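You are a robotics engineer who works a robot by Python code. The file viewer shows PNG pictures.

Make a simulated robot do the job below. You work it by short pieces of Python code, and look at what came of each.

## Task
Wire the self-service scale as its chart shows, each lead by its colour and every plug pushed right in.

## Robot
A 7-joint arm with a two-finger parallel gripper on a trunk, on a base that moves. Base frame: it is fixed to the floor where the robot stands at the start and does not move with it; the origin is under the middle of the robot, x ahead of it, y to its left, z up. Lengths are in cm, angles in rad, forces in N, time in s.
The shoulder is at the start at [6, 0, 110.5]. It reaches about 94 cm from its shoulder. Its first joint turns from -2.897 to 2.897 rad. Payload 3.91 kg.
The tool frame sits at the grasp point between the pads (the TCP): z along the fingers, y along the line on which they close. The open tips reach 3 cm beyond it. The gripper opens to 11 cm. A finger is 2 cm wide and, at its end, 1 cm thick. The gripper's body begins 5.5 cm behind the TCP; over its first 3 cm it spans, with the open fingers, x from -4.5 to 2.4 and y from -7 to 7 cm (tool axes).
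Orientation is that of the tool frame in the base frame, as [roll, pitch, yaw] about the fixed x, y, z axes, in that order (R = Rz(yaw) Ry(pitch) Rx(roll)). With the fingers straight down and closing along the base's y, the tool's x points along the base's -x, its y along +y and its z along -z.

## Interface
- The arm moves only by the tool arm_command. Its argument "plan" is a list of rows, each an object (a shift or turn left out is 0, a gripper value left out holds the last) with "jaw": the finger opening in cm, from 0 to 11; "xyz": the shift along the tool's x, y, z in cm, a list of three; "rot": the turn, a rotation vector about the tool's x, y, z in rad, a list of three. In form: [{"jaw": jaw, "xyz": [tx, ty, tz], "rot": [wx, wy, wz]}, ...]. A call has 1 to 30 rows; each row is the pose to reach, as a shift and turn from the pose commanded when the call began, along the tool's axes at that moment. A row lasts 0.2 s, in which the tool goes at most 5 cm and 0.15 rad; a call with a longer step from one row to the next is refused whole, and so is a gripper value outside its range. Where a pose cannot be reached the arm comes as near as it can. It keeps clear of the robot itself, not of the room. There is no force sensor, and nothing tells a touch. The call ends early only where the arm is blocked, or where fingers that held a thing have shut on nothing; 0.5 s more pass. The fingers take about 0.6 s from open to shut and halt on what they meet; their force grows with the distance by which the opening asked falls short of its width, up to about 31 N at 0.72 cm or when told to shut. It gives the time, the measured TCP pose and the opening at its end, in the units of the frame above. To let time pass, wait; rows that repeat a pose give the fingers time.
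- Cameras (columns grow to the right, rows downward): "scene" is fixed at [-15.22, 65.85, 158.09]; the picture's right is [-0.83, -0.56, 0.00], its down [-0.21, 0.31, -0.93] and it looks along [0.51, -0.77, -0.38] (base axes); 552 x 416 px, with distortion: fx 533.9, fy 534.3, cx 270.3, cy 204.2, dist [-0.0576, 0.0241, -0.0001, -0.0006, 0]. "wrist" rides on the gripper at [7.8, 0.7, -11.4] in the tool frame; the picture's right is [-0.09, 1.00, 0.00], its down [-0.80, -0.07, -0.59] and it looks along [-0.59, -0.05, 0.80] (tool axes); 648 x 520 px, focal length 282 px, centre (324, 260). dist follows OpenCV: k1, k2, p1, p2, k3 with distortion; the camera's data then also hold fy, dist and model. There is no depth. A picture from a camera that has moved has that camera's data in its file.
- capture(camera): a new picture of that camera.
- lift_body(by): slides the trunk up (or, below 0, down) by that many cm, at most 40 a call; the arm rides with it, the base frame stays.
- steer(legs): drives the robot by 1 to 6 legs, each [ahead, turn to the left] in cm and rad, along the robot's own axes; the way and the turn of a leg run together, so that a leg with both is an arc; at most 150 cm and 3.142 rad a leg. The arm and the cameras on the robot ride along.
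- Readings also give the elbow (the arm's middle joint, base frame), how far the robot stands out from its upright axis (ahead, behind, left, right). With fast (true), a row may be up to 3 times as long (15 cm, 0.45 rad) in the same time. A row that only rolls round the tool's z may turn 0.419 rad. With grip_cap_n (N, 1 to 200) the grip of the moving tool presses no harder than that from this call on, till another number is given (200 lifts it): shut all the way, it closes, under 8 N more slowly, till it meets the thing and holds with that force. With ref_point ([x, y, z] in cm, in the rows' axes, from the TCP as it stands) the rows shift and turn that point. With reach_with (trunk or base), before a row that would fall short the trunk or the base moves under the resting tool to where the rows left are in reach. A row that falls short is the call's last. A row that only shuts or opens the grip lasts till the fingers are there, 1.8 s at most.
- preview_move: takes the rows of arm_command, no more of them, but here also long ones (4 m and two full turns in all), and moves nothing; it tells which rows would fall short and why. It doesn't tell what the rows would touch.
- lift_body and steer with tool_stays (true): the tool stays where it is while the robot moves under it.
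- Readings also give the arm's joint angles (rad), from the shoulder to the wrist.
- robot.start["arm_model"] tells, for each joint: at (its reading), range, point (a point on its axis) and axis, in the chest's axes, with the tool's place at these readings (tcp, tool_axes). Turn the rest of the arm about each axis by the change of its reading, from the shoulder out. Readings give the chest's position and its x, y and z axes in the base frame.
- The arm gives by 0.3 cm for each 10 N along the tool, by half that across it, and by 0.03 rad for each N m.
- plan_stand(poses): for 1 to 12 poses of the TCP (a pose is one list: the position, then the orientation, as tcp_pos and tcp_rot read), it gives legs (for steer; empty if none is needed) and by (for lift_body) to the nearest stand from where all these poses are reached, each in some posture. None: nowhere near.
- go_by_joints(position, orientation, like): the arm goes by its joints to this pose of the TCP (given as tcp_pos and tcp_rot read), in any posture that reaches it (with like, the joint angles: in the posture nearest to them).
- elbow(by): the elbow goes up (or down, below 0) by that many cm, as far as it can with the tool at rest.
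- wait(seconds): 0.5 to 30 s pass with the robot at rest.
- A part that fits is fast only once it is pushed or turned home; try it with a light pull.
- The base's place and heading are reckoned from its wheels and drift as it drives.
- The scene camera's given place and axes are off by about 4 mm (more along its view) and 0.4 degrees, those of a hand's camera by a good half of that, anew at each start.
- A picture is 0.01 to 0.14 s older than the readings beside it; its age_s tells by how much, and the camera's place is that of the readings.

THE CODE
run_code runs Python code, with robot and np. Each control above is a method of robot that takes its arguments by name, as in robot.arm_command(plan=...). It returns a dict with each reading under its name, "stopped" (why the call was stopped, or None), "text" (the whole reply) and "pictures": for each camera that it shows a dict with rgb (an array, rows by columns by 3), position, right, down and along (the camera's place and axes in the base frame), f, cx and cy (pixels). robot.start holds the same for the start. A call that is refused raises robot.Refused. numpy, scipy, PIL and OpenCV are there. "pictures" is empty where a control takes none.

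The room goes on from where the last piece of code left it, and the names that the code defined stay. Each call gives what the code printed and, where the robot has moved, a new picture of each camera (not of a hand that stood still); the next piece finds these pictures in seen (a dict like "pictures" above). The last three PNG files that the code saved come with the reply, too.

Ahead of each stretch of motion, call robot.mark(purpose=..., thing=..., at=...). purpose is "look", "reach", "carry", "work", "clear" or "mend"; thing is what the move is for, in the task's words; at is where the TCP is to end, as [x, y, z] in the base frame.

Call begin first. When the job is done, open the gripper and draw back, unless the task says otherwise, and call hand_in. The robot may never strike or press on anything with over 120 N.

Request:
begin()

```text
The code runs in /workdir/runs/start0.
time_s: 0.0
tcp_pos: [5.63, -30.9, 126.18]
tcp_rot: [-3.141, 0.0, 3.141]
finger_gap: 11.0
joint angles: [0.319, -0.433, -0.894, 1.941, -0.333, 1.487, -1.136]
elbow: [-7.99, 1.51, 146.06]
trunk travel left (down, up): [-55.0, 6.0]
robot x, y, heading: [-0.21, 0.11, 0.001]
stands out: [25.0, 25.0, 25.8, 37.9]
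chest position: [-0.07, -0.03, 110.47]
chest axes: [[1.0, 0.0, 0.0], [0.0, 1.0, 0.0], [0.0, 0.0, 1.0]]
at 0 s; pictures: scene, wrist
```

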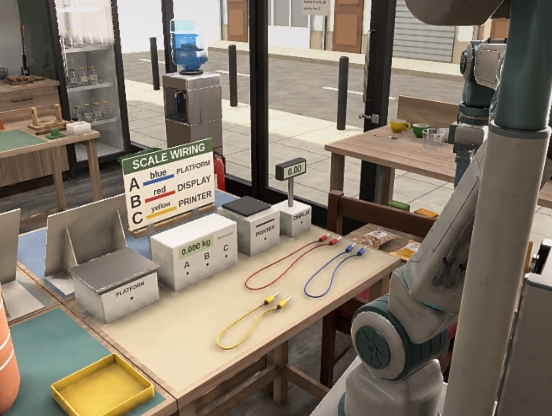

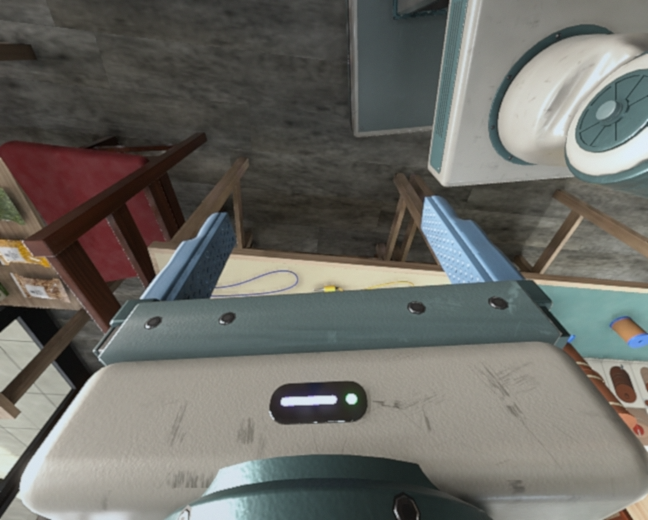

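```python
from PIL import Image
import cv2, json
s=robot.start
print({k:v for k,v in s.items() if k not in('pictures',)})
for c,p in s['pictures'].items():
    print(c,{k:v for k,v in p.items() if k!='rgb'})
im=s['pictures']['scene']['rgb']
Image.fromarray(im[120:370,50:390]).resize((1360,1000),Image.LANCZOS).save('a.png')
print([m for m in dir(robot) if not m.startswith('_')])
```

```text
{'stopped': None, 'text': 'time_s: 0.0\ntcp_pos: [5.63, -30.9, 126.18]\ntcp_rot: [-3.141, 0.0, 3.141]\nfinger_gap: 11.0\njoint angles: [0.319, -0.433, -0.894, 1.941, -0.333, 1.487, -1.136]\nelbow: [-7.99, 1.51, 146.06]\ntrunk travel left (down, up): [-55.0, 6.0]\nrobot x, y, heading: [-0.21, 0.11, 0.001]\nstands out: [25.0, 25.0, 25.8, 37.9]\nchest position: [-0.07, -0.03, 110.47]\nchest axes: [[1.0, 0.0, 0.0], [0.0, 1.0, 0.0], [0.0, 0.0, 1.0]]', 'time_s': 0.0, 'tcp_pos': [5.63, -30.9, 126.18], 'tcp_rot': [-3.141, 0.0, 3.141], 'finger_gap': 11.0, 'joint angles': [0.319, -0.433, -0.894, 1.941, -0.333, 1.487, -1.136], 'elbow': [-7.99, 1.51, 146.06], 'trunk travel left (down, up)': [-55.0, 6.0], 'robot x, y, heading': [-0.21, 0.11, 0.001], 'stands out': [25.0, 25.0, 25.8, 37.9], 'chest position': [-0.07, -0.03, 110.47], 'chest axes': [[1.0, 0.0, 0.0], [0.0, 1.0, 0.0], [0.0, 0.0, 1.0]], 'arm_model': {'at': [0.31922, -0.43302, -0.89361, 1.94098, -0.33423, 1.48772, -1.13603], 'range': [[-2.86234, 2.86234], [-1.46608, 2.05949], [-2.56563, 2.56563], [0.03491, 2.56563], [-2.86234, 2.86234], [-2.00713, 2.00713], [-3.00197, 3.00197]], 'point': [[6.0, 0.0, -15.99], [6.01, 0.0, 0.01], [1.46, 1.5, 10.35], [-8.01, 1.53, 35.49], [-4.31, -9.39, 38.12], [5.67, -30.9, 36.14], [5.67, -30.9, 29.14]], 'axis': [[0.0, 0.0, -1.0], [0.3138, 0.9495, 0.0], [-0.3983, 0.1317, 0.9078], [0.8684, 0.3729, 0.3269], [0.4195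, -0.9039, -0.0833], [0.9071, 0.421, 0.0001], [0.0, 0.0003, -1.0]], 'slides': [False, False, False, False, False, False, False], 'tcp': [5.67, -30.89, 15.64], 'tool_axes': [[-1.0, 0.0002, 0.0], [0.0002, 1.0, 0.0003], [0.0, 0.0003, -1.0]]}}
scene {'position': array([-15.22,  65.85, 158.09]), 'right': array([-0.8311, -0.5561,  0.    ]), 'down': array([-0.2107,  0.3149, -0.9255]), 'along': array([ 0.5146, -0.7692, -0.3789]), 'f': 533.9, 'cx': 270.3, 'cy': 204.2, 'fy': 534.3, 'dist': array([-0.0576,  0.0241, -0.0001, -0.0006,  0.    ]), 'model': 'radial', 'age_s': 0.127}
wrist {'position': array([ -2.09, -30.22, 137.5 ]), 'right': array([ 8.760e-02,  9.961e-01, -6.000e-04]), 'down': array([ 0.8008, -0.0701,  0.5948]), 'along': array([ 0.5924, -0.0526, -0.8039]), 'f': 281.5, 'cx': 324.0, 'cy': 260.0, 'age_s': 0.114}
['Refused', 'start']
at 0 s; pictures: a.png
```

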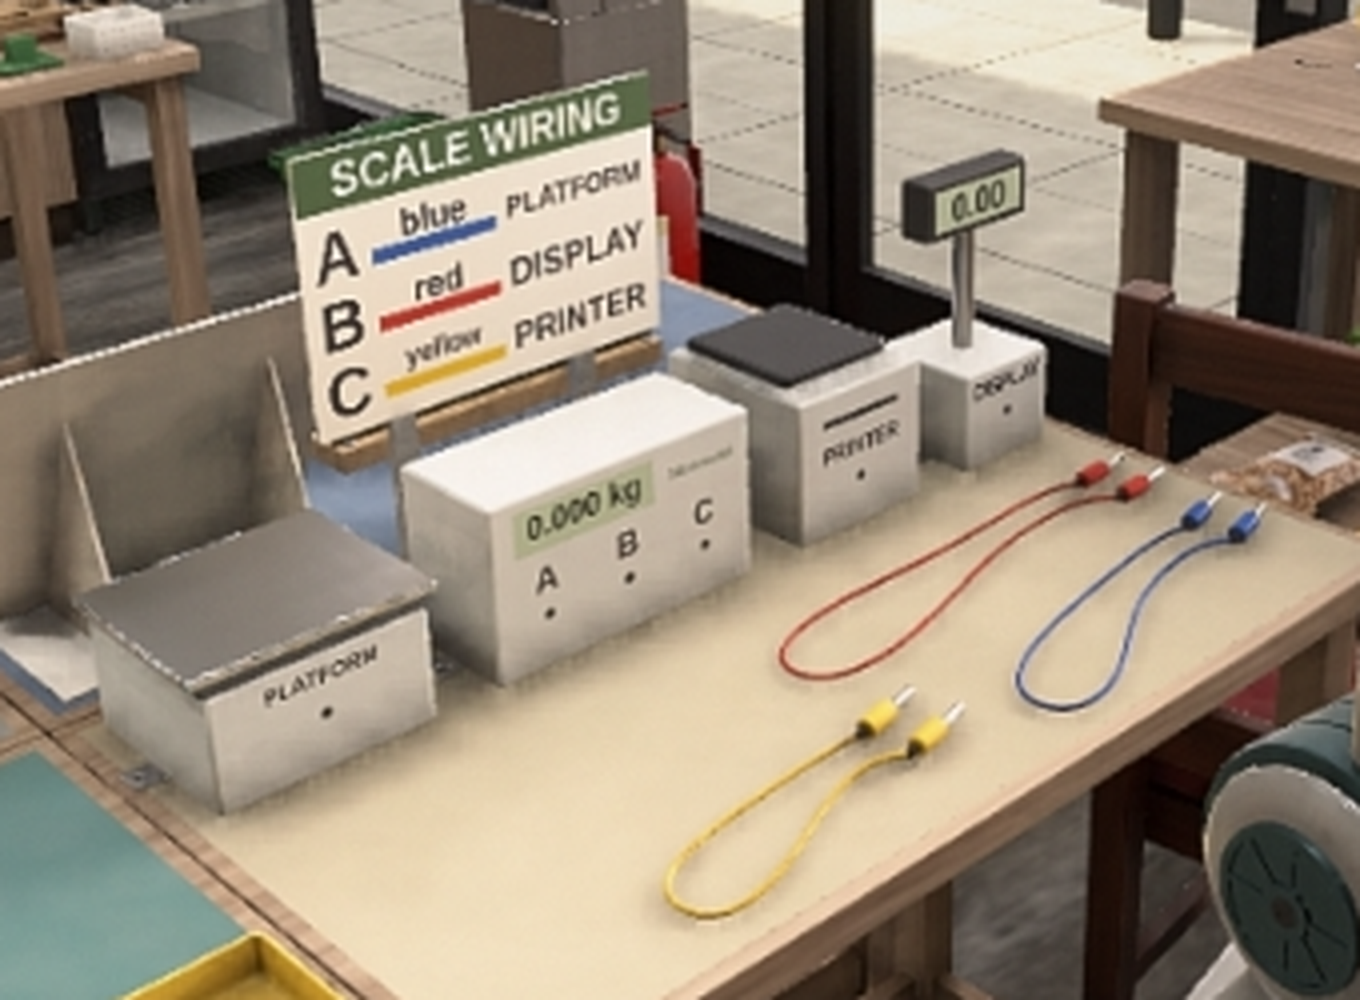

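```python
from scipy.spatial.transform import Rotation as Rot
def ray(p,u,v):
    K=np.array([[p['f'],0,p['cx']],[0,p.get('fy',p['f']),p['cy']],[0,0,1]],float)
    d=p.get('dist',None)
    if d is None: d=np.zeros(5)
    x,y=cv2.undistortPoints(np.array([[[u,v]]],float),K,np.array(d,float))[0,0]
    r=x*np.array(p['right'])+y*np.array(p['down'])+np.array(p['along'])
    return np.array(p['position'],float),r/np.linalg.norm(r)
def onz(p,u,v,z):
    o,r=ray(p,u,v); return o+r*(z-o[2])/r[2]
def proj(p,X):
    X=np.atleast_2d(np.array(X,float))-p['position']
    c=np.stack([X@p['right'],X@p['down'],X@p['along']],1)
    K=np.array([[p['f'],0,p['cx']],[0,p.get('fy',p['f']),p['cy']],[0,0,1]],float)
    d=p.get('dist',None)
    if d is None: d=np.zeros(5)
    return cv2.projectPoints(c,np.zeros(3),np.zeros(3),K,np.array(d,float))[0][:,0]
def tri(obs):
    A=np.zeros((3,3));b=np.zeros(3)
    rs=[ray(*o) for o in obs]
    for o,r in rs:
        M=np.eye(3)-np.outer(r,r);A+=M;b+=M@o
    X=np.linalg.solve(A,b)
    return X,[float(np.linalg.norm(np.cross(X-o,r))) for o,r in rs]
def crop(p,x0,y0,x1,y1,k,name,grid=10):
    im=p['rgb'] if isinstance(p,dict) else p
    c=cv2.resize(np.ascontiguousarray(im[y0:y1,x0:x1]),None,fx=k,fy=k,interpolation=cv2.INTER_CUBIC)
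    if grid:
        for x in range((x0//grid+1)*grid,x1,grid):
            X=int((x-x0+.5)*k); cv2.line(c,(X,0),(X,8),(0,255,255),1); cv2.putText(c,str(x),(X-12,20),0,0.4,(0,255,255),1)
        for y in range((y0//grid+1)*grid,y1,grid):
            Y=int((y-y0+.5)*k); cv2.line(c,(0,Y),(8,Y),(0,255,255),1); cv2.putText(c,str(y),(10,Y+4),0,0.4,(0,255,255),1)
    Image.fromarray(c).save(name)
S0=s['pictures']['scene'];W0=s['pictures']['wrist']
crop(W0,130,220,430,320,4,'a.png',20)
crop(S0,200,220,420,370,6,'b.png')
np.set_printoptions(precision=2,suppress=True)
print(tri([(S0,306,293),(W0,297,279)]))
```

```text
(array([ 44.76, -41.38,  82.03]), [0.3889582531987699, 0.3889582531987605])
at 0 s; pictures: a.png, b.png
```

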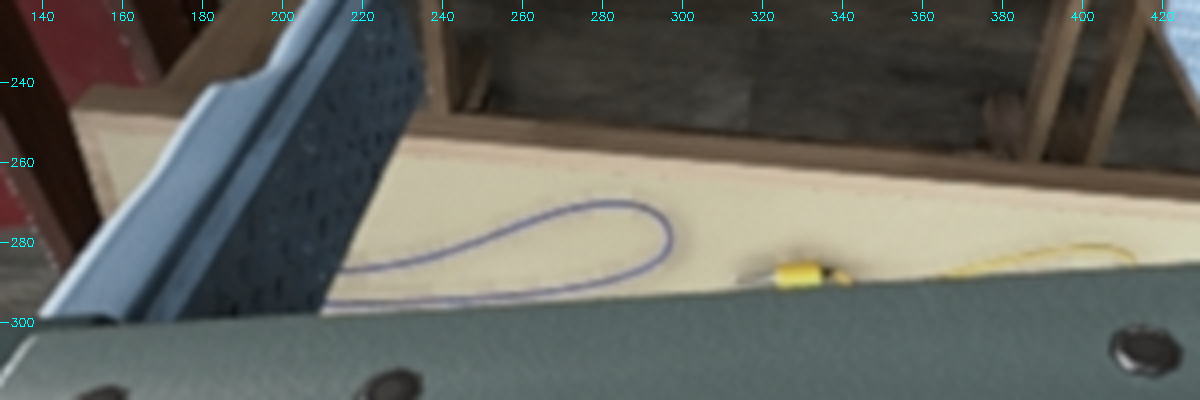

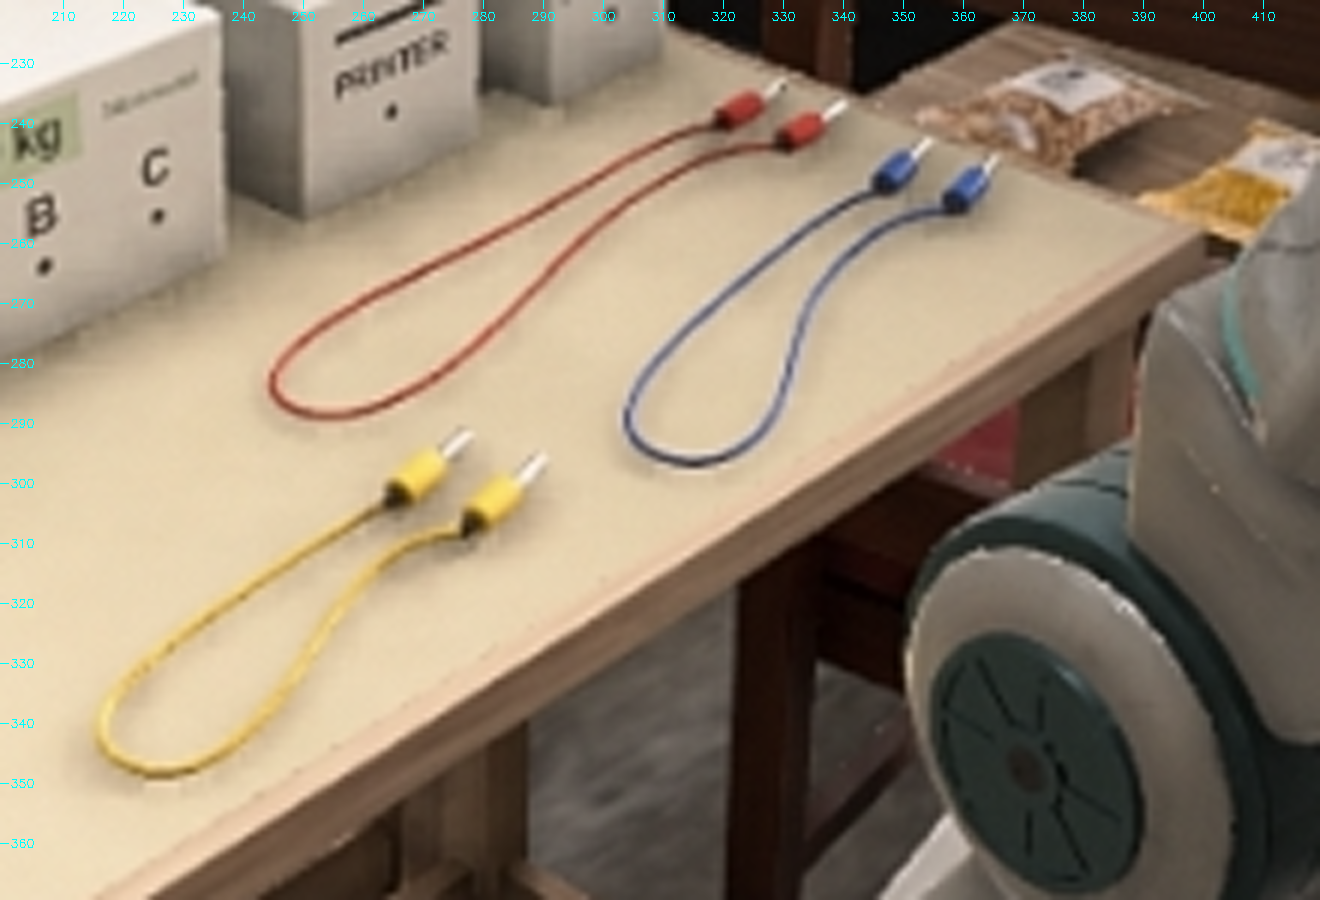

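```python
print('yellow',tri([(S0,281.8,303),(W0,328.7,287.7)]))
print('corner',tri([(S0,399,257.5),(W0,148,247)]))
for zt in (80,81,82):
    print(zt)
    for n,(u,v,h) in dict(y1=(269,298.5,1),y2=(281.8,303,1),y1t=(278,291,1),y2t=(290.5,295,1),yloop=(218,345,0),r1=(322.7,237.3,1),r2=(333,241,1),r1t=(330,233,1),r2t=(340.5,236,1),rloop=(246,286,0),b1=(348.5,248,1),b2=(360,251.3,1),b1t=(355,242.5,1),b2t=(366,245,1),bloop=(307,294,0),
       platL=(105.5,322.5,0),platR=(159,299,0),mainL=(175,291,0),mainR=(237,262,0),prL=(250.5,256,0),prR=(279.5,242.5,0),dL=(291.5,237,0),dR=(310.5,228.5,0),e1=(216,369,0),e2=(399,257.5,0)).items():
        print(n,onz(S0,u,v,zt+h))
crop(S0,60,190,330,340,5,'a.png')
```

```text
yellow (array([ 47.58, -33.38,  82.51]), [0.031374408363480086, 0.031374408363497475])
corner (array([ 31.97, -75.65,  81.46]), [0.2554150713158746, 0.25541507131588004])
80
y1 [ 52.89 -35.34  81.  ]
y2 [ 48.87 -35.4   81.  ]
y1t [ 52.96 -39.85  81.  ]
y2t [ 49.04 -40.01  81.  ]
yloop [ 52.44 -13.15  80.  ]
r1 [ 58.97 -76.27  81.  ]
r2 [ 54.84 -75.69  81.  ]
r1t [ 58.52 -80.56  81.  ]
r2t [ 54.51 -80.43  81.  ]
rloop [ 62.77 -38.45  80.  ]
b1 [ 48.38 -73.95  81.  ]
b2 [ 44.36 -73.89  81.  ]
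b1t [ 48.36 -78.68  81.  ]
b2t [ 44.62 -78.99  81.  ]
bloop [ 46.38 -44.32  80.  ]
platL [81.63 -4.32 80.  ]
platR [ 78.26 -19.85  80.  ]
mainL [ 77.51 -25.3   80.  ]
mainR [ 73.39 -48.31  80.  ]
prL [ 72.25 -53.78  80.  ]
prR [ 69.87 -66.77  80.  ]
dL [ 68.77 -72.49  80.  ]
dR [ 66.84 -81.93  80.  ]
e1 [47.41 -6.21 80.  ]
e2 [ 33.18 -78.58  80.  ]
81
y1 [ 52.01 -34.03  82.  ]
y2 [ 48.04 -34.08  82.  ]
y1t [ 52.08 -38.48  82.  ]
y2t [ 48.21 -38.64  82.  ]
yloop [ 51.58 -12.14  81.  ]
r1 [ 58.01 -74.42  82.  ]
r2 [ 53.93 -73.86  82.  ]
r1t [ 57.56 -78.66  82.  ]
r2t [ 53.6  -78.54  82.  ]
rloop [ 61.78 -37.11  81.  ]
b1 [ 47.56 -72.13  82.  ]
b2 [ 43.58 -72.07  82.  ]
b1t [ 47.54 -76.8   82.  ]
b2t [ 43.85 -77.12  82.  ]
bloop [ 45.59 -42.91  81.  ]
platL [80.39 -3.42 81.  ]
platR [ 77.07 -18.75  81.  ]
mainL [ 76.32 -24.13  81.  ]
mainR [ 72.26 -46.85  81.  ]
prL [ 71.13 -52.25  81.  ]
prR [ 68.78 -65.07  81.  ]
dL [ 67.69 -70.72  81.  ]
dR [ 65.78 -80.04  81.  ]
e1 [46.61 -5.29 81.  ]
e2 [ 32.56 -76.73  81.  ]
82
y1 [ 51.12 -32.72  83.  ]
y2 [ 47.21 -32.77  83.  ]
y1t [ 51.19 -37.11  83.  ]
y2t [ 47.38 -37.26  83.  ]
yloop [ 50.71 -11.13  82.  ]
r1 [ 57.05 -72.58  83.  ]
r2 [ 53.02 -72.02  83.  ]
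r1t [ 56.61 -76.76  83.  ]
r2t [ 52.7  -76.64  83.  ]
rloop [ 60.78 -35.78  82.  ]
b1 [ 46.73 -70.32  83.  ]
b2 [ 42.81 -70.26  83.  ]
b1t [ 46.71 -74.93  83.  ]
b2t [ 43.07 -75.24  83.  ]
bloop [ 44.8 -41.5  82. ]
platL [79.15 -2.52 82.  ]
platR [ 75.87 -17.65  82.  ]
mainL [ 75.14 -22.97  82.  ]
mainR [ 71.12 -45.38  82.  ]
prL [ 70.01 -50.72  82.  ]
prR [ 67.69 -63.38  82.  ]
dL [ 66.62 -68.95  82.  ]
dR [ 64.73 -78.15  82.  ]
e1 [45.81 -4.37 82.  ]
e2 [ 31.94 -74.88  82.  ]
at 0 s; pictures: a.png
```

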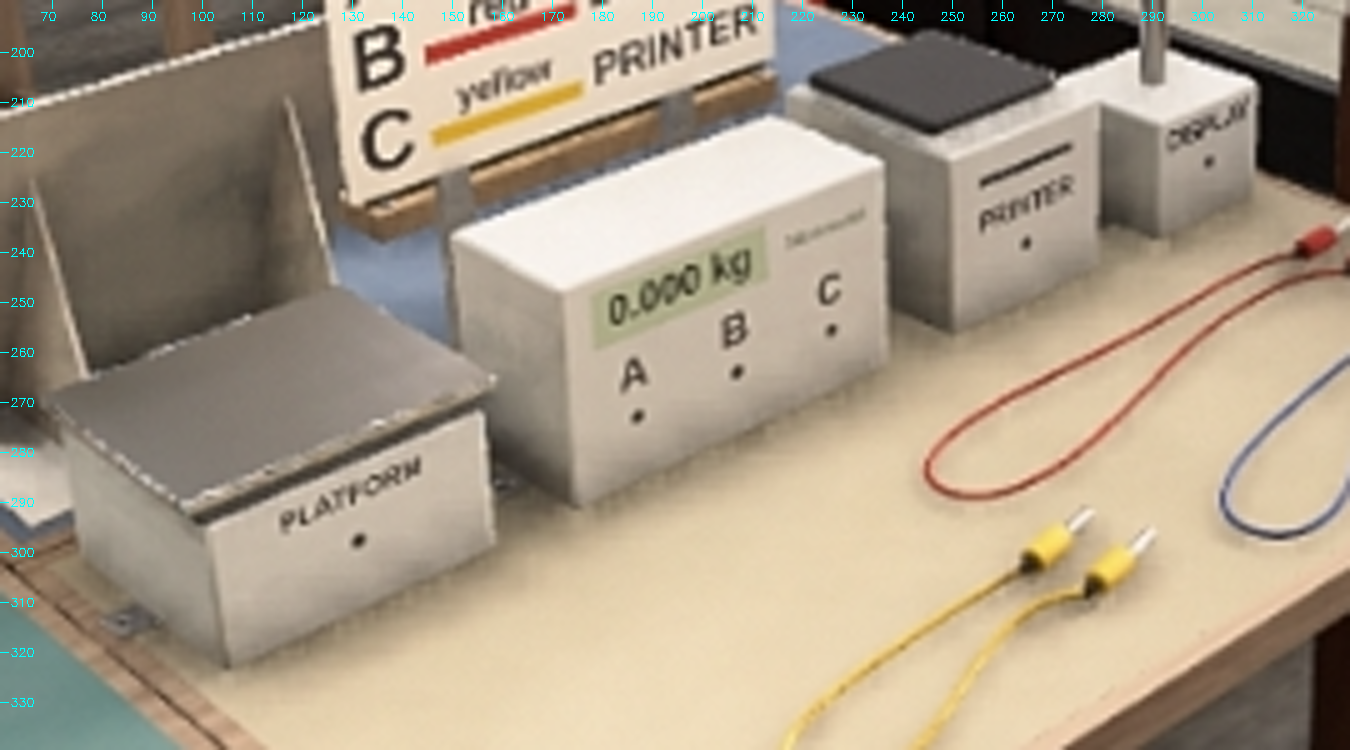

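```python
ZT=81.5
pts=np.array([onz(S0,u,v,ZT) for u,v in [(105.3,322.7),(158.5,298),(175,291),(237,261.5),(250,256),(279.3,242.3),(291,237),(310.5,228)]])
c=pts.mean(0);d=np.linalg.svd(pts-c)[2][0]; nrm=np.array([d[1],-d[0],0]);nrm*=np.sign(nrm[0]);print(c,nrm,np.degrees(np.arctan2(nrm[1],nrm[0])),(pts-c)@nrm)
def onplane(p,u,v,c,n):
    o,r=ray(p,u,v); return o+r*((c-o)@n)/(r@n)
sockpx=dict(PLATFORM=(131.3,297.6),A=(187,272.7),B=(207,263.9),C=(225.8,255.5),PRINTER=(264.8,238.1),DISPLAY=(301.3,221.8))
SK0={k:onplane(S0,*v,c,nrm) for k,v in sockpx.items()}
print(SK0)
print('top main',onplane(S0,173,248,c,nrm),'disp head',onplane(S0,284,180,c+2.5*nrm,nrm),onplane(S0,305,159,c+2.5*nrm,nrm))
print('chair foot',onz(W0,203,137,0),'table legs',onz(W0,245,162,0),onz(W0,400,177,0),onz(W0,415,177,0),onz(W0,560,193,0),onz(W0,33,52,0))
for z in (20,30,40): print('base corner',onz(W0,354,135,z))
for z in (80,90): print('trunk corner',onz(W0,447,186,z),onz(W0,430,170,z), 'chair top',onz(W0,35,245,z))
print([onz(W0,u,0,0) for u in (0,150,340)])
def Rtool(az,th,roll=0):
    # pin azimuth az, tilt th of the fingers from vertical toward the pin's direction
    f=np.array([np.cos(az),np.sin(az),0]);up=np.array([0,0,1.])
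    z=np.sin(th)*f-np.cos(th)*up; x=-np.cos(th)*f-np.sin(th)*up
    R=np.stack([x,np.cross(z,x),z],1)
    return Rot.from_rotvec(f*roll).as_matrix()@R
def rpy(R): return Rot.from_matrix(R).as_euler('xyz')
TH=np.radians(25);AZ=np.arctan2(nrm[1],nrm[0])
PL0=dict(r1=(57.5,-73.5),r2=(53.5,-73),y1=(51.5,-33.4),y2=(47.6,-33.4),b1=(47.1,-71.2),b2=(43.2,-71.2))
poses={}
for k,v in PL0.items():
    R=Rtool(-np.pi/2,TH);poses[k]=(np.array([*v,82.3])-2.8*R[:,2],R)
for k,v in SK0.items():
    R=Rtool(AZ,TH);poses[k]=(v-1.5*nrm-2.8*R[:,2],R)
print(robot.plan_stand(poses=[[*map(float,p),*map(float,rpy(R))] for p,R in poses.values()]))
```

```text
[ 72.01 -44.52  81.5 ] [ 0.98 -0.18 -0.  ] -10.528986426725591 [-0.01  0.08 -0.18  0.21 -0.03  0.03 -0.03 -0.06]
{'PLATFORM': array([ 78.31, -10.63,  85.21]), 'A': array([ 75.08, -28.01,  85.29]), 'B': array([ 73.79, -34.97,  85.27]), 'C': array([ 72.5 , -41.92,  85.29]), 'PRINTER': array([ 69.55, -57.78,  85.32]), 'DISPLAY': array([ 66.4 , -74.71,  85.35])}
top main [ 75.8  -24.15  94.29] disp head [ 69.95 -69.28 101.01] [ 68.13 -79.11 105.73]
chair foot [ 24.39 -88.42   0.  ] table legs [ 37.23 -72.08   0.  ] [51.25  3.05  0.  ] [51.9 10.5  0. ] [66.99 85.94  0.  ] [ -12.03 -144.24    0.  ]
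base corner [ 24.99 -20.9   20.  ]
base corner [ 22.68 -21.7   30.  ]
base corner [ 20.38 -22.49  40.  ]
trunk corner [23.06 -6.21 80.  ] [ 19.27 -10.27  80.  ] chair top [  29.57 -104.01   80.  ]
trunk corner [ 18.69 -10.39  90.  ] [ 15.56 -13.74  90.  ] chair top [ 24.07 -91.18  90.  ]
[array([ -27.31, -145.53,    0.  ]), array([-22.56, -91.56,   0.  ]), array([-16.54, -23.23,   0.  ])]
{'stopped': None, 'text': 'legs: [[0.0, -1.326], [30.92, 0.0], [0.0, 1.326]]\nby: 0.0', 'legs': [[0.0, -1.326], [30.92, 0.0], [0.0, 1.326]], 'by': 0.0, 'pictures': {}}
at 0 s; pictures: scene, wrist
```

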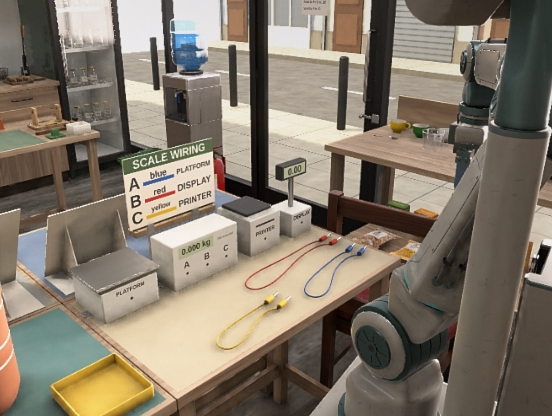

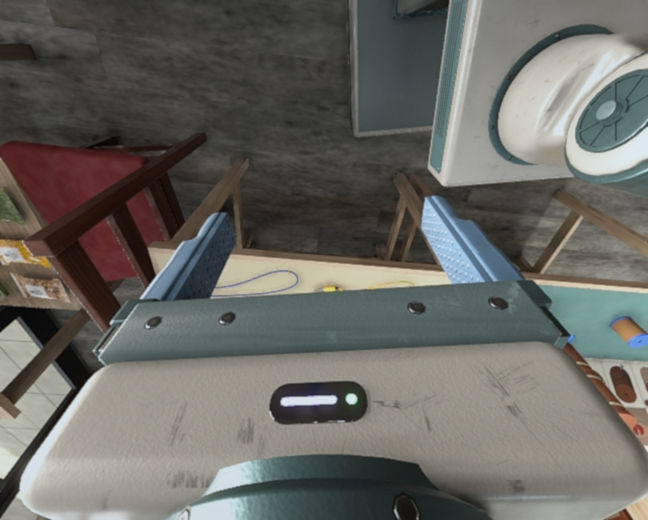

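```python
AM=s['arm_model'];QA=np.array(AM['at']);QR=np.array(AM['range']);PT=np.array(AM['point']);AX=np.array(AM['axis']);AX/=np.linalg.norm(AX,axis=1)[:,None]
def fk(q):
    R=np.eye(3);t=np.zeros(3);ps=[];ax=[]
    for i in range(7):
        ps.append(R@PT[i]+t);ax.append(R@AX[i])
        Ri=Rot.from_rotvec(AX[i]*(q[i]-QA[i])).as_matrix()
        t=R@(PT[i]-Ri@PT[i])+t;R=R@Ri
    return R@np.array(AM['tcp'])+t,R@np.array(AM['tool_axes']).T,np.array(ps),np.array(ax)
from scipy.optimize import least_squares
def ik(p,R,chest,hd,q0):
    Rc=Rot.from_euler('z',hd).as_matrix();p=Rc.T@(p-chest);R=Rc.T@R
    def f(q):
        a,b,ps,_=fk(q);return np.r_[a-p,30*Rot.from_matrix(b@R.T).as_rotvec(),0.3*q[2],0.05*(q-q0)]
    r=least_squares(f,np.clip(q0,QR[:,0]+.01,QR[:,1]-.01),bounds=(QR[:,0],QR[:,1]));return r.x,np.linalg.norm(r.fun[:6])
for chest,hd in (((8,-33,110.5),-0.19),((8,-33,100),-0.19)):
    print(chest)
    for k,(p,R) in poses.items():
        print(k,*ik(p,R,np.array(chest),hd,np.array([0,.8,0,1.4,0,.8,0])))
```

```text
(8, -33, 110.5)
r1 [ 0.34  0.88 -0.08  1.73 -0.83  0.41  1.75] 0.0008533534927810183
r2 [ 0.37  0.83 -0.09  1.87 -1.01  0.34  1.9 ] 0.0012089119217930432
y1 [-0.52  0.72 -0.07  2.21 -0.86  0.5   2.67] 0.0009565702272866589
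y2 [-0.55  0.68 -0.07  2.33 -0.97  0.46  2.82] 0.0011761128219655703
b1 [ 0.09  0.83 -0.49  2.08 -0.08  0.05  1.07] 0.002383429553736488
b2 [ 0.52  0.72 -0.04  2.18  1.36 -0.3  -0.57] 0.0009093266514977389
PLATFORM [-0.67  0.94 -0.04  1.47 -0.55  0.43  1.11] 0.0004951832052607464
A [-0.45  0.79 -0.12  1.82 -0.49  0.14  0.84] 0.0011417338815879732
B [-0.31  0.76 -0.13  1.89 -0.17  0.07  0.4 ] 0.0009356857332830197
C [-0.11  0.75 -0.04  1.93 -0.02  0.04  0.09] 0.0003516514069086792
PRINTER [ 0.37  0.77  0.14  1.87  0.3   0.09 -0.59] 0.0010909443467720954
DISPLAY [ 0.6   0.89  0.06  1.59  0.58  0.35 -1.09] 0.000616472455173012
(8, -33, 100)
r1 [ 0.37  0.68 -0.05  1.75 -0.64  0.56  1.5 ] 0.0004920450781034482
r2 [ 0.4   0.61 -0.06  1.88 -0.72  0.49  1.55] 0.0006098209845125092
y1 [-0.49  0.44 -0.03  2.22 -0.65  0.71  2.39] 0.0005805069944531408
y2 [-0.52  0.38 -0.02  2.34 -0.68  0.68  2.47] 0.0006427553850803865
b1 [ 0.45  0.5  -0.06  2.1  -0.89  0.39  1.7 ] 0.0009123064535411564
b2 [ 0.51  0.46 -0.06  2.19 -1.01  0.34  1.76] 0.0011655927728526055
PLATFORM [-0.65  0.77 -0.02  1.46 -0.43  0.6   0.95] 0.0003041363706970152
A [-0.37  0.59 -0.03  1.81 -0.38  0.36  0.68] 0.000394241797117151
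B [-0.23  0.55 -0.02  1.88 -0.27  0.29  0.45] 0.000328332619154122
C [-0.08  0.53 -0.01  1.92 -0.09  0.26  0.14] 0.00017241439696559426
PRINTER [ 0.28  0.56  0.03  1.86  0.32  0.32 -0.55] 0.00036651372808783276
DISPLAY [ 0.58  0.71  0.02  1.58  0.44  0.53 -0.91] 0.0003388787033922236
at 0 s; pictures: none, as the robot has not moved
```

```python
robot.mark(purpose="reach",thing="red lead's first plug",at=[57.5,-72.3,85])
r=robot.steer(legs=[[0,-1.33],[34,0],[0,1.145]]);print(r['text'],r['stopped'])
if not r['stopped']:
    r=robot.lift_body(by=-10);print(r['text'],r['stopped'])
```

```text
time_s: 8.3
tcp_pos: [7.84, -64.01, 125.9]
tcp_rot: [3.14, 0.0, 2.957]
finger_gap: 11.0
joint angles: [0.318, -0.431, -0.894, 1.943, -0.333, 1.485, -1.136]
elbow: [0.09, -29.63, 145.85]
trunk travel left (down, up): [-55.0, 6.0]
robot x, y, heading: [8.26, -32.45, -0.183]
stands out: [25.5, 25.0, 25.8, 37.9]
chest position: [7.89, -32.61, 110.47]
chest axes: [[0.9831, -0.183, 0.0], [0.183, 0.9831, 0.0], [0.0, 0.0, 1.0]] None
time_s: 10.1
tcp_pos: [7.85, -64.07, 116.05]
tcp_rot: [3.14, 0.0, 2.957]
finger_gap: 11.0
joint angles: [0.318, -0.431, -0.895, 1.939, -0.333, 1.487, -1.136]
elbow: [0.53, -29.51, 135.85]
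trunk travel left (down, up): [-45.0, 16.0]
robot x, y, heading: [8.26, -32.45, -0.183]
stands out: [25.5, 25.0, 25.8, 37.9]
chest position: [7.81, -32.64, 100.45]
chest axes: [[0.9831, -0.183, 0.0], [0.183, 0.9831, 0.0001], [0.0, 0.0, 1.0]] None
at 10 s; pictures: scene, wrist
```

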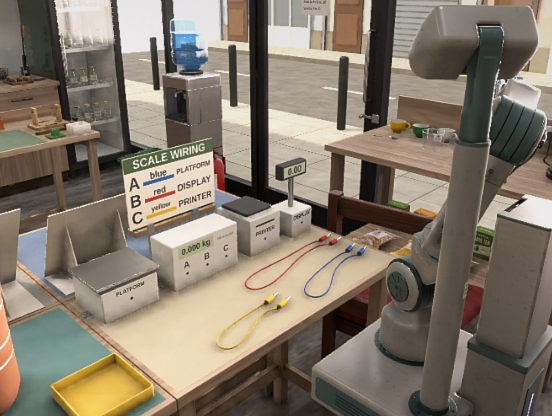

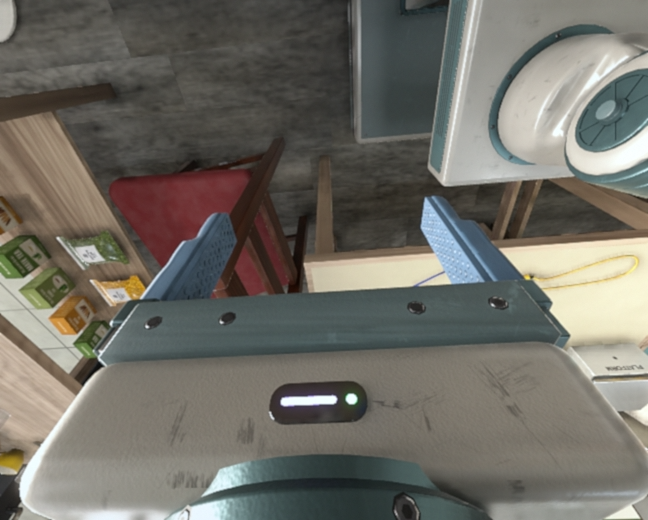

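```python
from scipy.spatial.transform import Slerp
from scipy.ndimage import gaussian_filter1d
W1=seen['wrist']
def pose(r): return np.array(r['tcp_pos'],float),Rot.from_euler('xyz',r['tcp_rot']).as_matrix()
ST=dict(r=r);ST['p'],ST['R']=pose(r);ST['jaw']=11.
def rows_for(wps,jaw=None,v=3.6,w=0.12,jawspan=(0,1),blend=0.6):
    P=[ST['p']]+[np.array(a,float) for a,_ in wps];Rs=Rot.from_matrix(np.array([ST['R']]+[b for _,b in wps]))
    L=np.r_[0,np.cumsum([max(np.linalg.norm(P[i+1]-P[i])/v,(Rs[i+1]*Rs[i].inv()).magnitude()/w,1e-4) for i in range(len(wps))])]
    u=np.linspace(0,L[-1],401)
    X=np.stack([np.interp(u,L,[p[k] for p in P]) for k in range(3)],1)
    X=(X-ST['p'])@ST['R'];V=(Rs[0].inv()*Slerp(L,Rs)(u)).as_rotvec()
    Y=np.c_[X,V]
    if len(wps)>1 and blend:
        E=np.r_[2*Y[0]-Y[:0:-1],Y,2*Y[-1]-Y[-2::-1]]
        Y=gaussian_filter1d(E,min(blend/L[-1]*400,60),axis=0)[400:801]
    n=max(1,int(np.ceil(L[-1]+(1 if L[-1]>0.7 else 0))))
    sp=np.ones(n)
    if n>2: sp[0]=sp[-1]=.5
    t=np.cumsum(sp)/sp.sum();rows=[]
    for ti in t:
        y=[float(np.interp(ti*L[-1],u,Y[:,k])) for k in range(6)]
        row=dict(xyz=y[:3],rot=y[3:])
        if jaw is not None:
            a=np.clip((ti-jawspan[0])/(jawspan[1]-jawspan[0]),0,1)
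            j=ST['jaw']+(jaw-ST['jaw'])*a
            row['jaw']=float(jaw if abs(j-jaw)<0.35 and a>0 else j)
        rows.append(row)
    return rows
def show(r):
    p,R=pose(r)
    print('t',r['time_s'],'tcp',p,'err',p-ST['p'],'roterr(deg)',np.degrees(Rot.from_matrix(R@ST['R'].T).as_rotvec()),'gap',r['finger_gap'],'q',r['joint angles'],'stopped',r['stopped'])
def go(wps,jaw=None,kw={},**k):
    rows=rows_for(wps,jaw,**k)
    assert len(rows)<=30,len(rows)
    r=robot.arm_command(plan=rows,**kw)
    ST['p'],ST['R']=np.array(wps[-1][0],float),wps[-1][1];ST['r']=r
    if jaw is not None: ST['jaw']=jaw
    show(r)
    if r['stopped']: print(r['text']);ST['p'],ST['R']=pose(r)
    return r
def prev(wps,**k): print(robot.preview_move(plan=rows_for(wps,**k))['text'])
wp=[((38,-60,102),Rtool(np.radians(-15),TH))]
prev(wp+[(poses['r1'][0]+[0,2,8],poses['r1'][1])])
robot.mark(purpose="reach",thing="red lead's first plug",at=[57.5,-72.3,85])
r=go(wp)
```

```text
every row is in reach
t 12.7 tcp [ 37.98 -59.78 101.87] err [-0.02  0.22 -0.13] roterr(deg) [-0.05  0.33  0.24] gap 11.0 q [0.01, -0.183, -0.714, 2.356, 0.253, 0.592, -0.85] stopped None
at 13 s; pictures: scene, wrist
```

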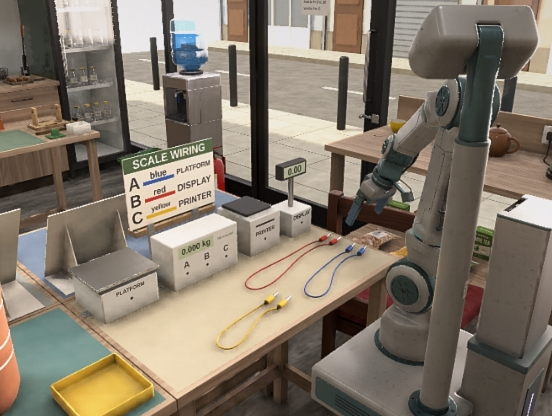

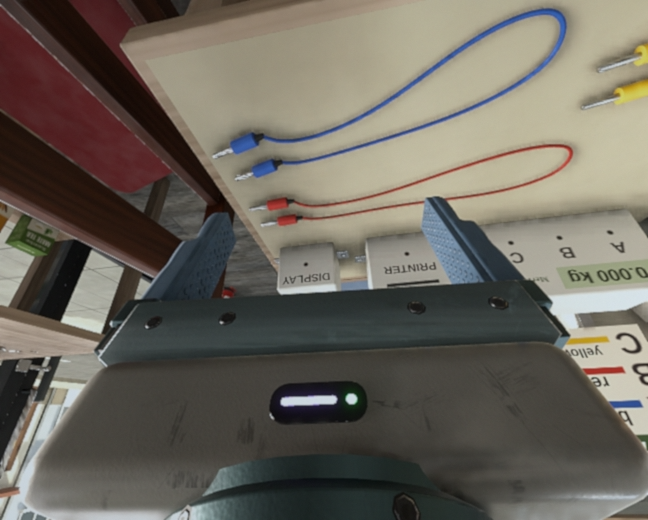

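```python
W2=seen['wrist']
print({k:v for k,v in W2.items() if k!='rgb'})
crop(W2,200,120,350,280,7,'a.png')
crop(W2,390,200,648,300,5,'b.png')
crop(W2,560,30,648,125,9,'c.png')
def hole(p,u,v,rad=5):
    g=p['rgb'].astype(float).mean(2)
    for _ in range(3):
        x0,y0=int(round(u)),int(round(v));a=g[y0-rad:y0+rad+1,x0-rad:x0+rad+1]
        bg=np.percentile(a,65);w=np.clip(bg-a-0.25*(bg-a.min()),0,None)
        yy,xx=np.mgrid[-rad:rad+1,-rad:rad+1];u=x0+(w*xx).sum()/w.sum();v=y0+(w*yy).sum()/w.sum()
    return u,v
OB={k:[] for k in SK0}
for k,uv in dict(DISPLAY=(306,264),PRINTER=(407,253),C=(511,241),B=(560,236),A=(610,230)).items():
    h=hole(W2,*uv);OB[k].append((W2,*h));print(k,np.array(h),proj(W2,SK0[k]),tri([(S0,*sockpx[k]),(W2,*h)]))
```

```text
{'position': array([ 26.84, -56.28, 108.99]), 'right': array([0.33, 0.94, 0.03]), 'down': array([ 0.44, -0.19,  0.88]), 'along': array([ 0.83, -0.28, -0.48]), 'f': 281.5, 'cx': 324.0, 'cy': 260.0, 'age_s': 0.112}
DISPLAY [305.44 263.91] [[295.21 261.89]] (array([ 64.97, -72.17,  86.82]), [0.15169901587960039, 0.15169901587961956])
PRINTER [406.44 253.37] [[395.09 251.14]] (array([ 68.41, -56.02,  86.54]), [0.1913929094612968, 0.19139290946133675])
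C [510.45 242.42] [[496.7  240.19]] (array([ 71.43, -40.52,  86.44]), [0.2073058348942786, 0.20730583489428425])
B [559.01 237.36] [[543.96 235.06]] (array([ 72.73, -33.69,  86.41]), [0.2189810565956626, 0.21898105659566283])
A [609.61 231.98] [[593.2  229.94]] (array([ 74.03, -26.84,  86.4 ]), [0.20581635623840228, 0.20581635623841923])
at 13 s; pictures: a.png, b.png, c.png
```

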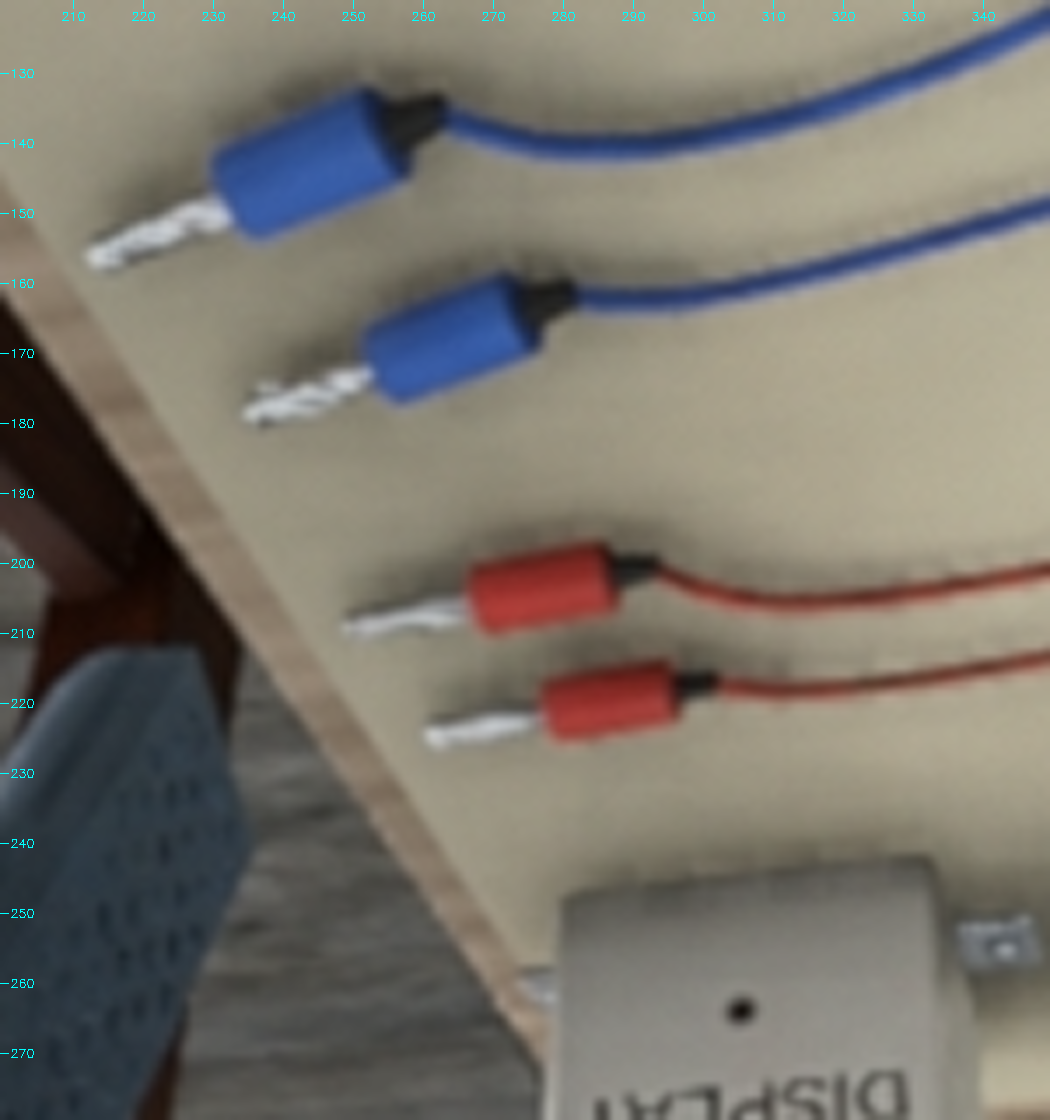

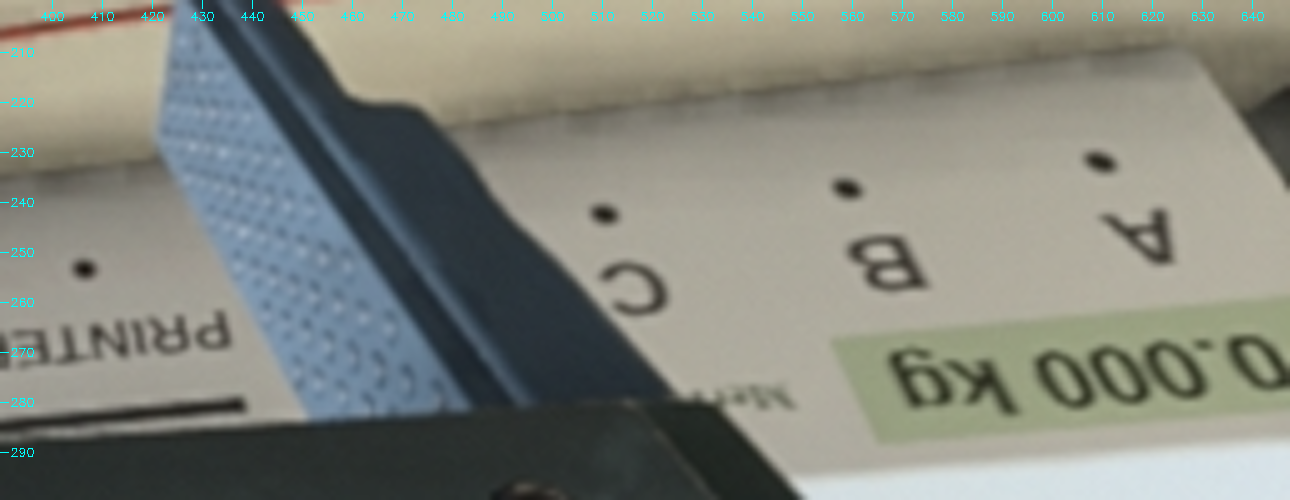

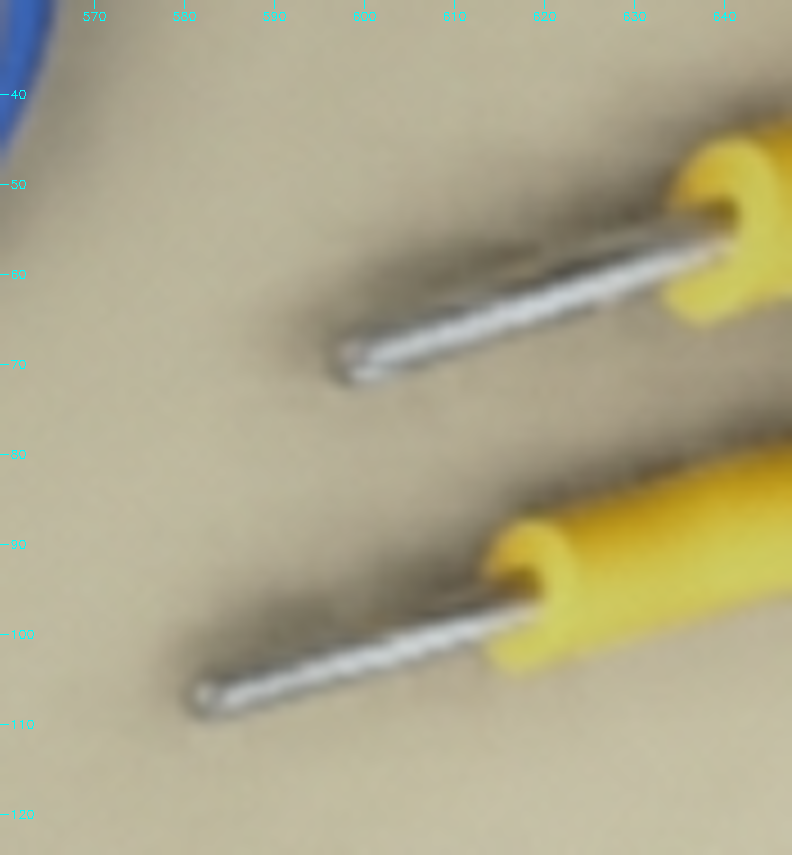

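```python
px2=dict(r1=((260.2,224.8),(286.6,219.8),(302,217)),r2=((248.5,209.3),(277,203.6),(293.5,200.3)),b1=((234.2,179),(264,168),(282,161.5)),b2=((211.7,157),(244,143),(263,135)))
pxs=dict(r1=(322.7,237.3),r2=(333,241),b1=(348.5,248),b2=(360,251.3))
for k,v in px2.items():
    print(k,tri([(S0,*pxs[k]),(W2,*v[1])]))
    a=[onz(W2,*q,83.1) for q in v];print(a,np.degrees(np.arctan2(*(a[0]-a[2])[[1,0]])))
def tcp_for(G,R,dz=2.4): return np.array(G,float)-dz*R[:,2]
G=onz(W2,*px2['r1'][1],83.1);R=Rtool(np.radians(-95),TH)
robot.mark(purpose="reach",thing="red lead's first plug",at=[float(x) for x in tcp_for(G,R)])
r=go([(tcp_for(G,R)+[0,1.5,6],R)],jaw=3.6)
```

```text
r1 (array([ 56.69, -71.71,  83.61]), [0.17084129039835746, 0.17084129039835075])
[array([ 57.19, -76.43,  83.1 ]), array([ 57.56, -72.13,  83.1 ]), array([ 57.8 , -69.71,  83.1 ])] -95.19101382329782
r2 (array([ 52.83, -71.29,  83.6 ]), [0.26396228937611943, 0.26396228937610666])
[array([ 53.34, -76.03,  83.1 ]), array([ 53.73, -71.73,  83.1 ]), array([ 53.95, -69.32,  83.1 ])] -95.21126534735834
b1 (array([ 46.77, -69.87,  83.44]), [0.3097819464302117, 0.30978194643022167])
[array([ 47.67, -74.44,  83.1 ]), array([ 47.44, -70.15,  83.1 ]), array([ 47.33, -67.72,  83.1 ])] -87.13083897615105
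b2 (array([ 43.13, -70.26,  83.16]), [0.358104691455731, 0.3581046914557358])
[array([ 43.9 , -74.78,  83.1 ]), array([ 43.6 , -70.37,  83.1 ]), array([ 43.46, -67.97,  83.1 ])] -86.24277336845188
t 15.8 tcp [ 57.47 -69.65  91.42] err [-0.18 -0.03  0.14] roterr(deg) [-0.14  0.2  -0.17] gap 3.6 q [-0.222, 0.733, -0.84, 1.73, 0.232, 0.654, 0.895] stopped None
at 16 s; pictures: scene, wrist
```

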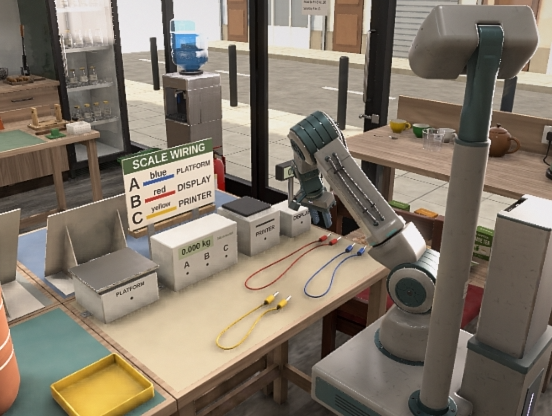

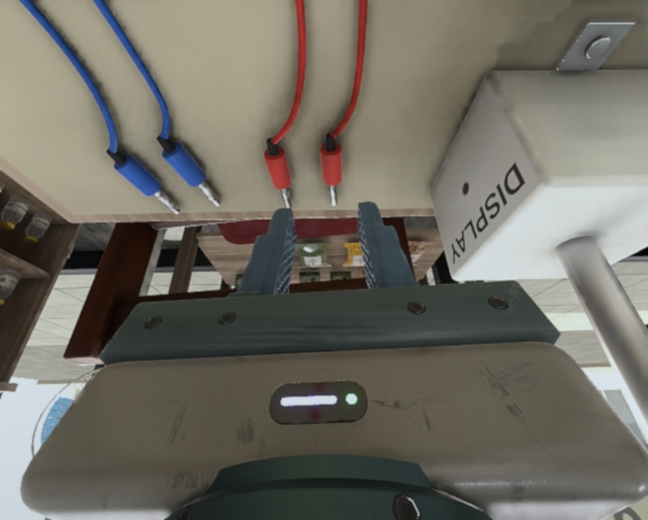

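```python
W3=seen['wrist']
crop(W3,250,115,400,240,8,'a.png')
crop(W3,95,120,235,230,8,'b.png')
h=hole(W3,465.5,188.5,9);OB['DISPLAY'].append((W3,*h));print(h,tri(OB['DISPLAY']))
print('corner',tri([(W2,332.5,241.8),(W3,486,74)]),tri([(W2,279.7,248),(W3,429.5,187)]))
```

```text
(np.float64(465.2799641995873), np.float64(188.15013798075728)) (array([ 66.12, -72.68,  86.38]), [0.05782743246796781, 0.057827432467972416])
corner (array([ 66.98, -67.95,  82.58]), [0.0997139585403883, 0.09971395854039539]) (array([ 65.59, -77.38,  82.16]), [0.1659805010512159, 0.1659805010512271])
at 16 s; pictures: a.png, b.png
```

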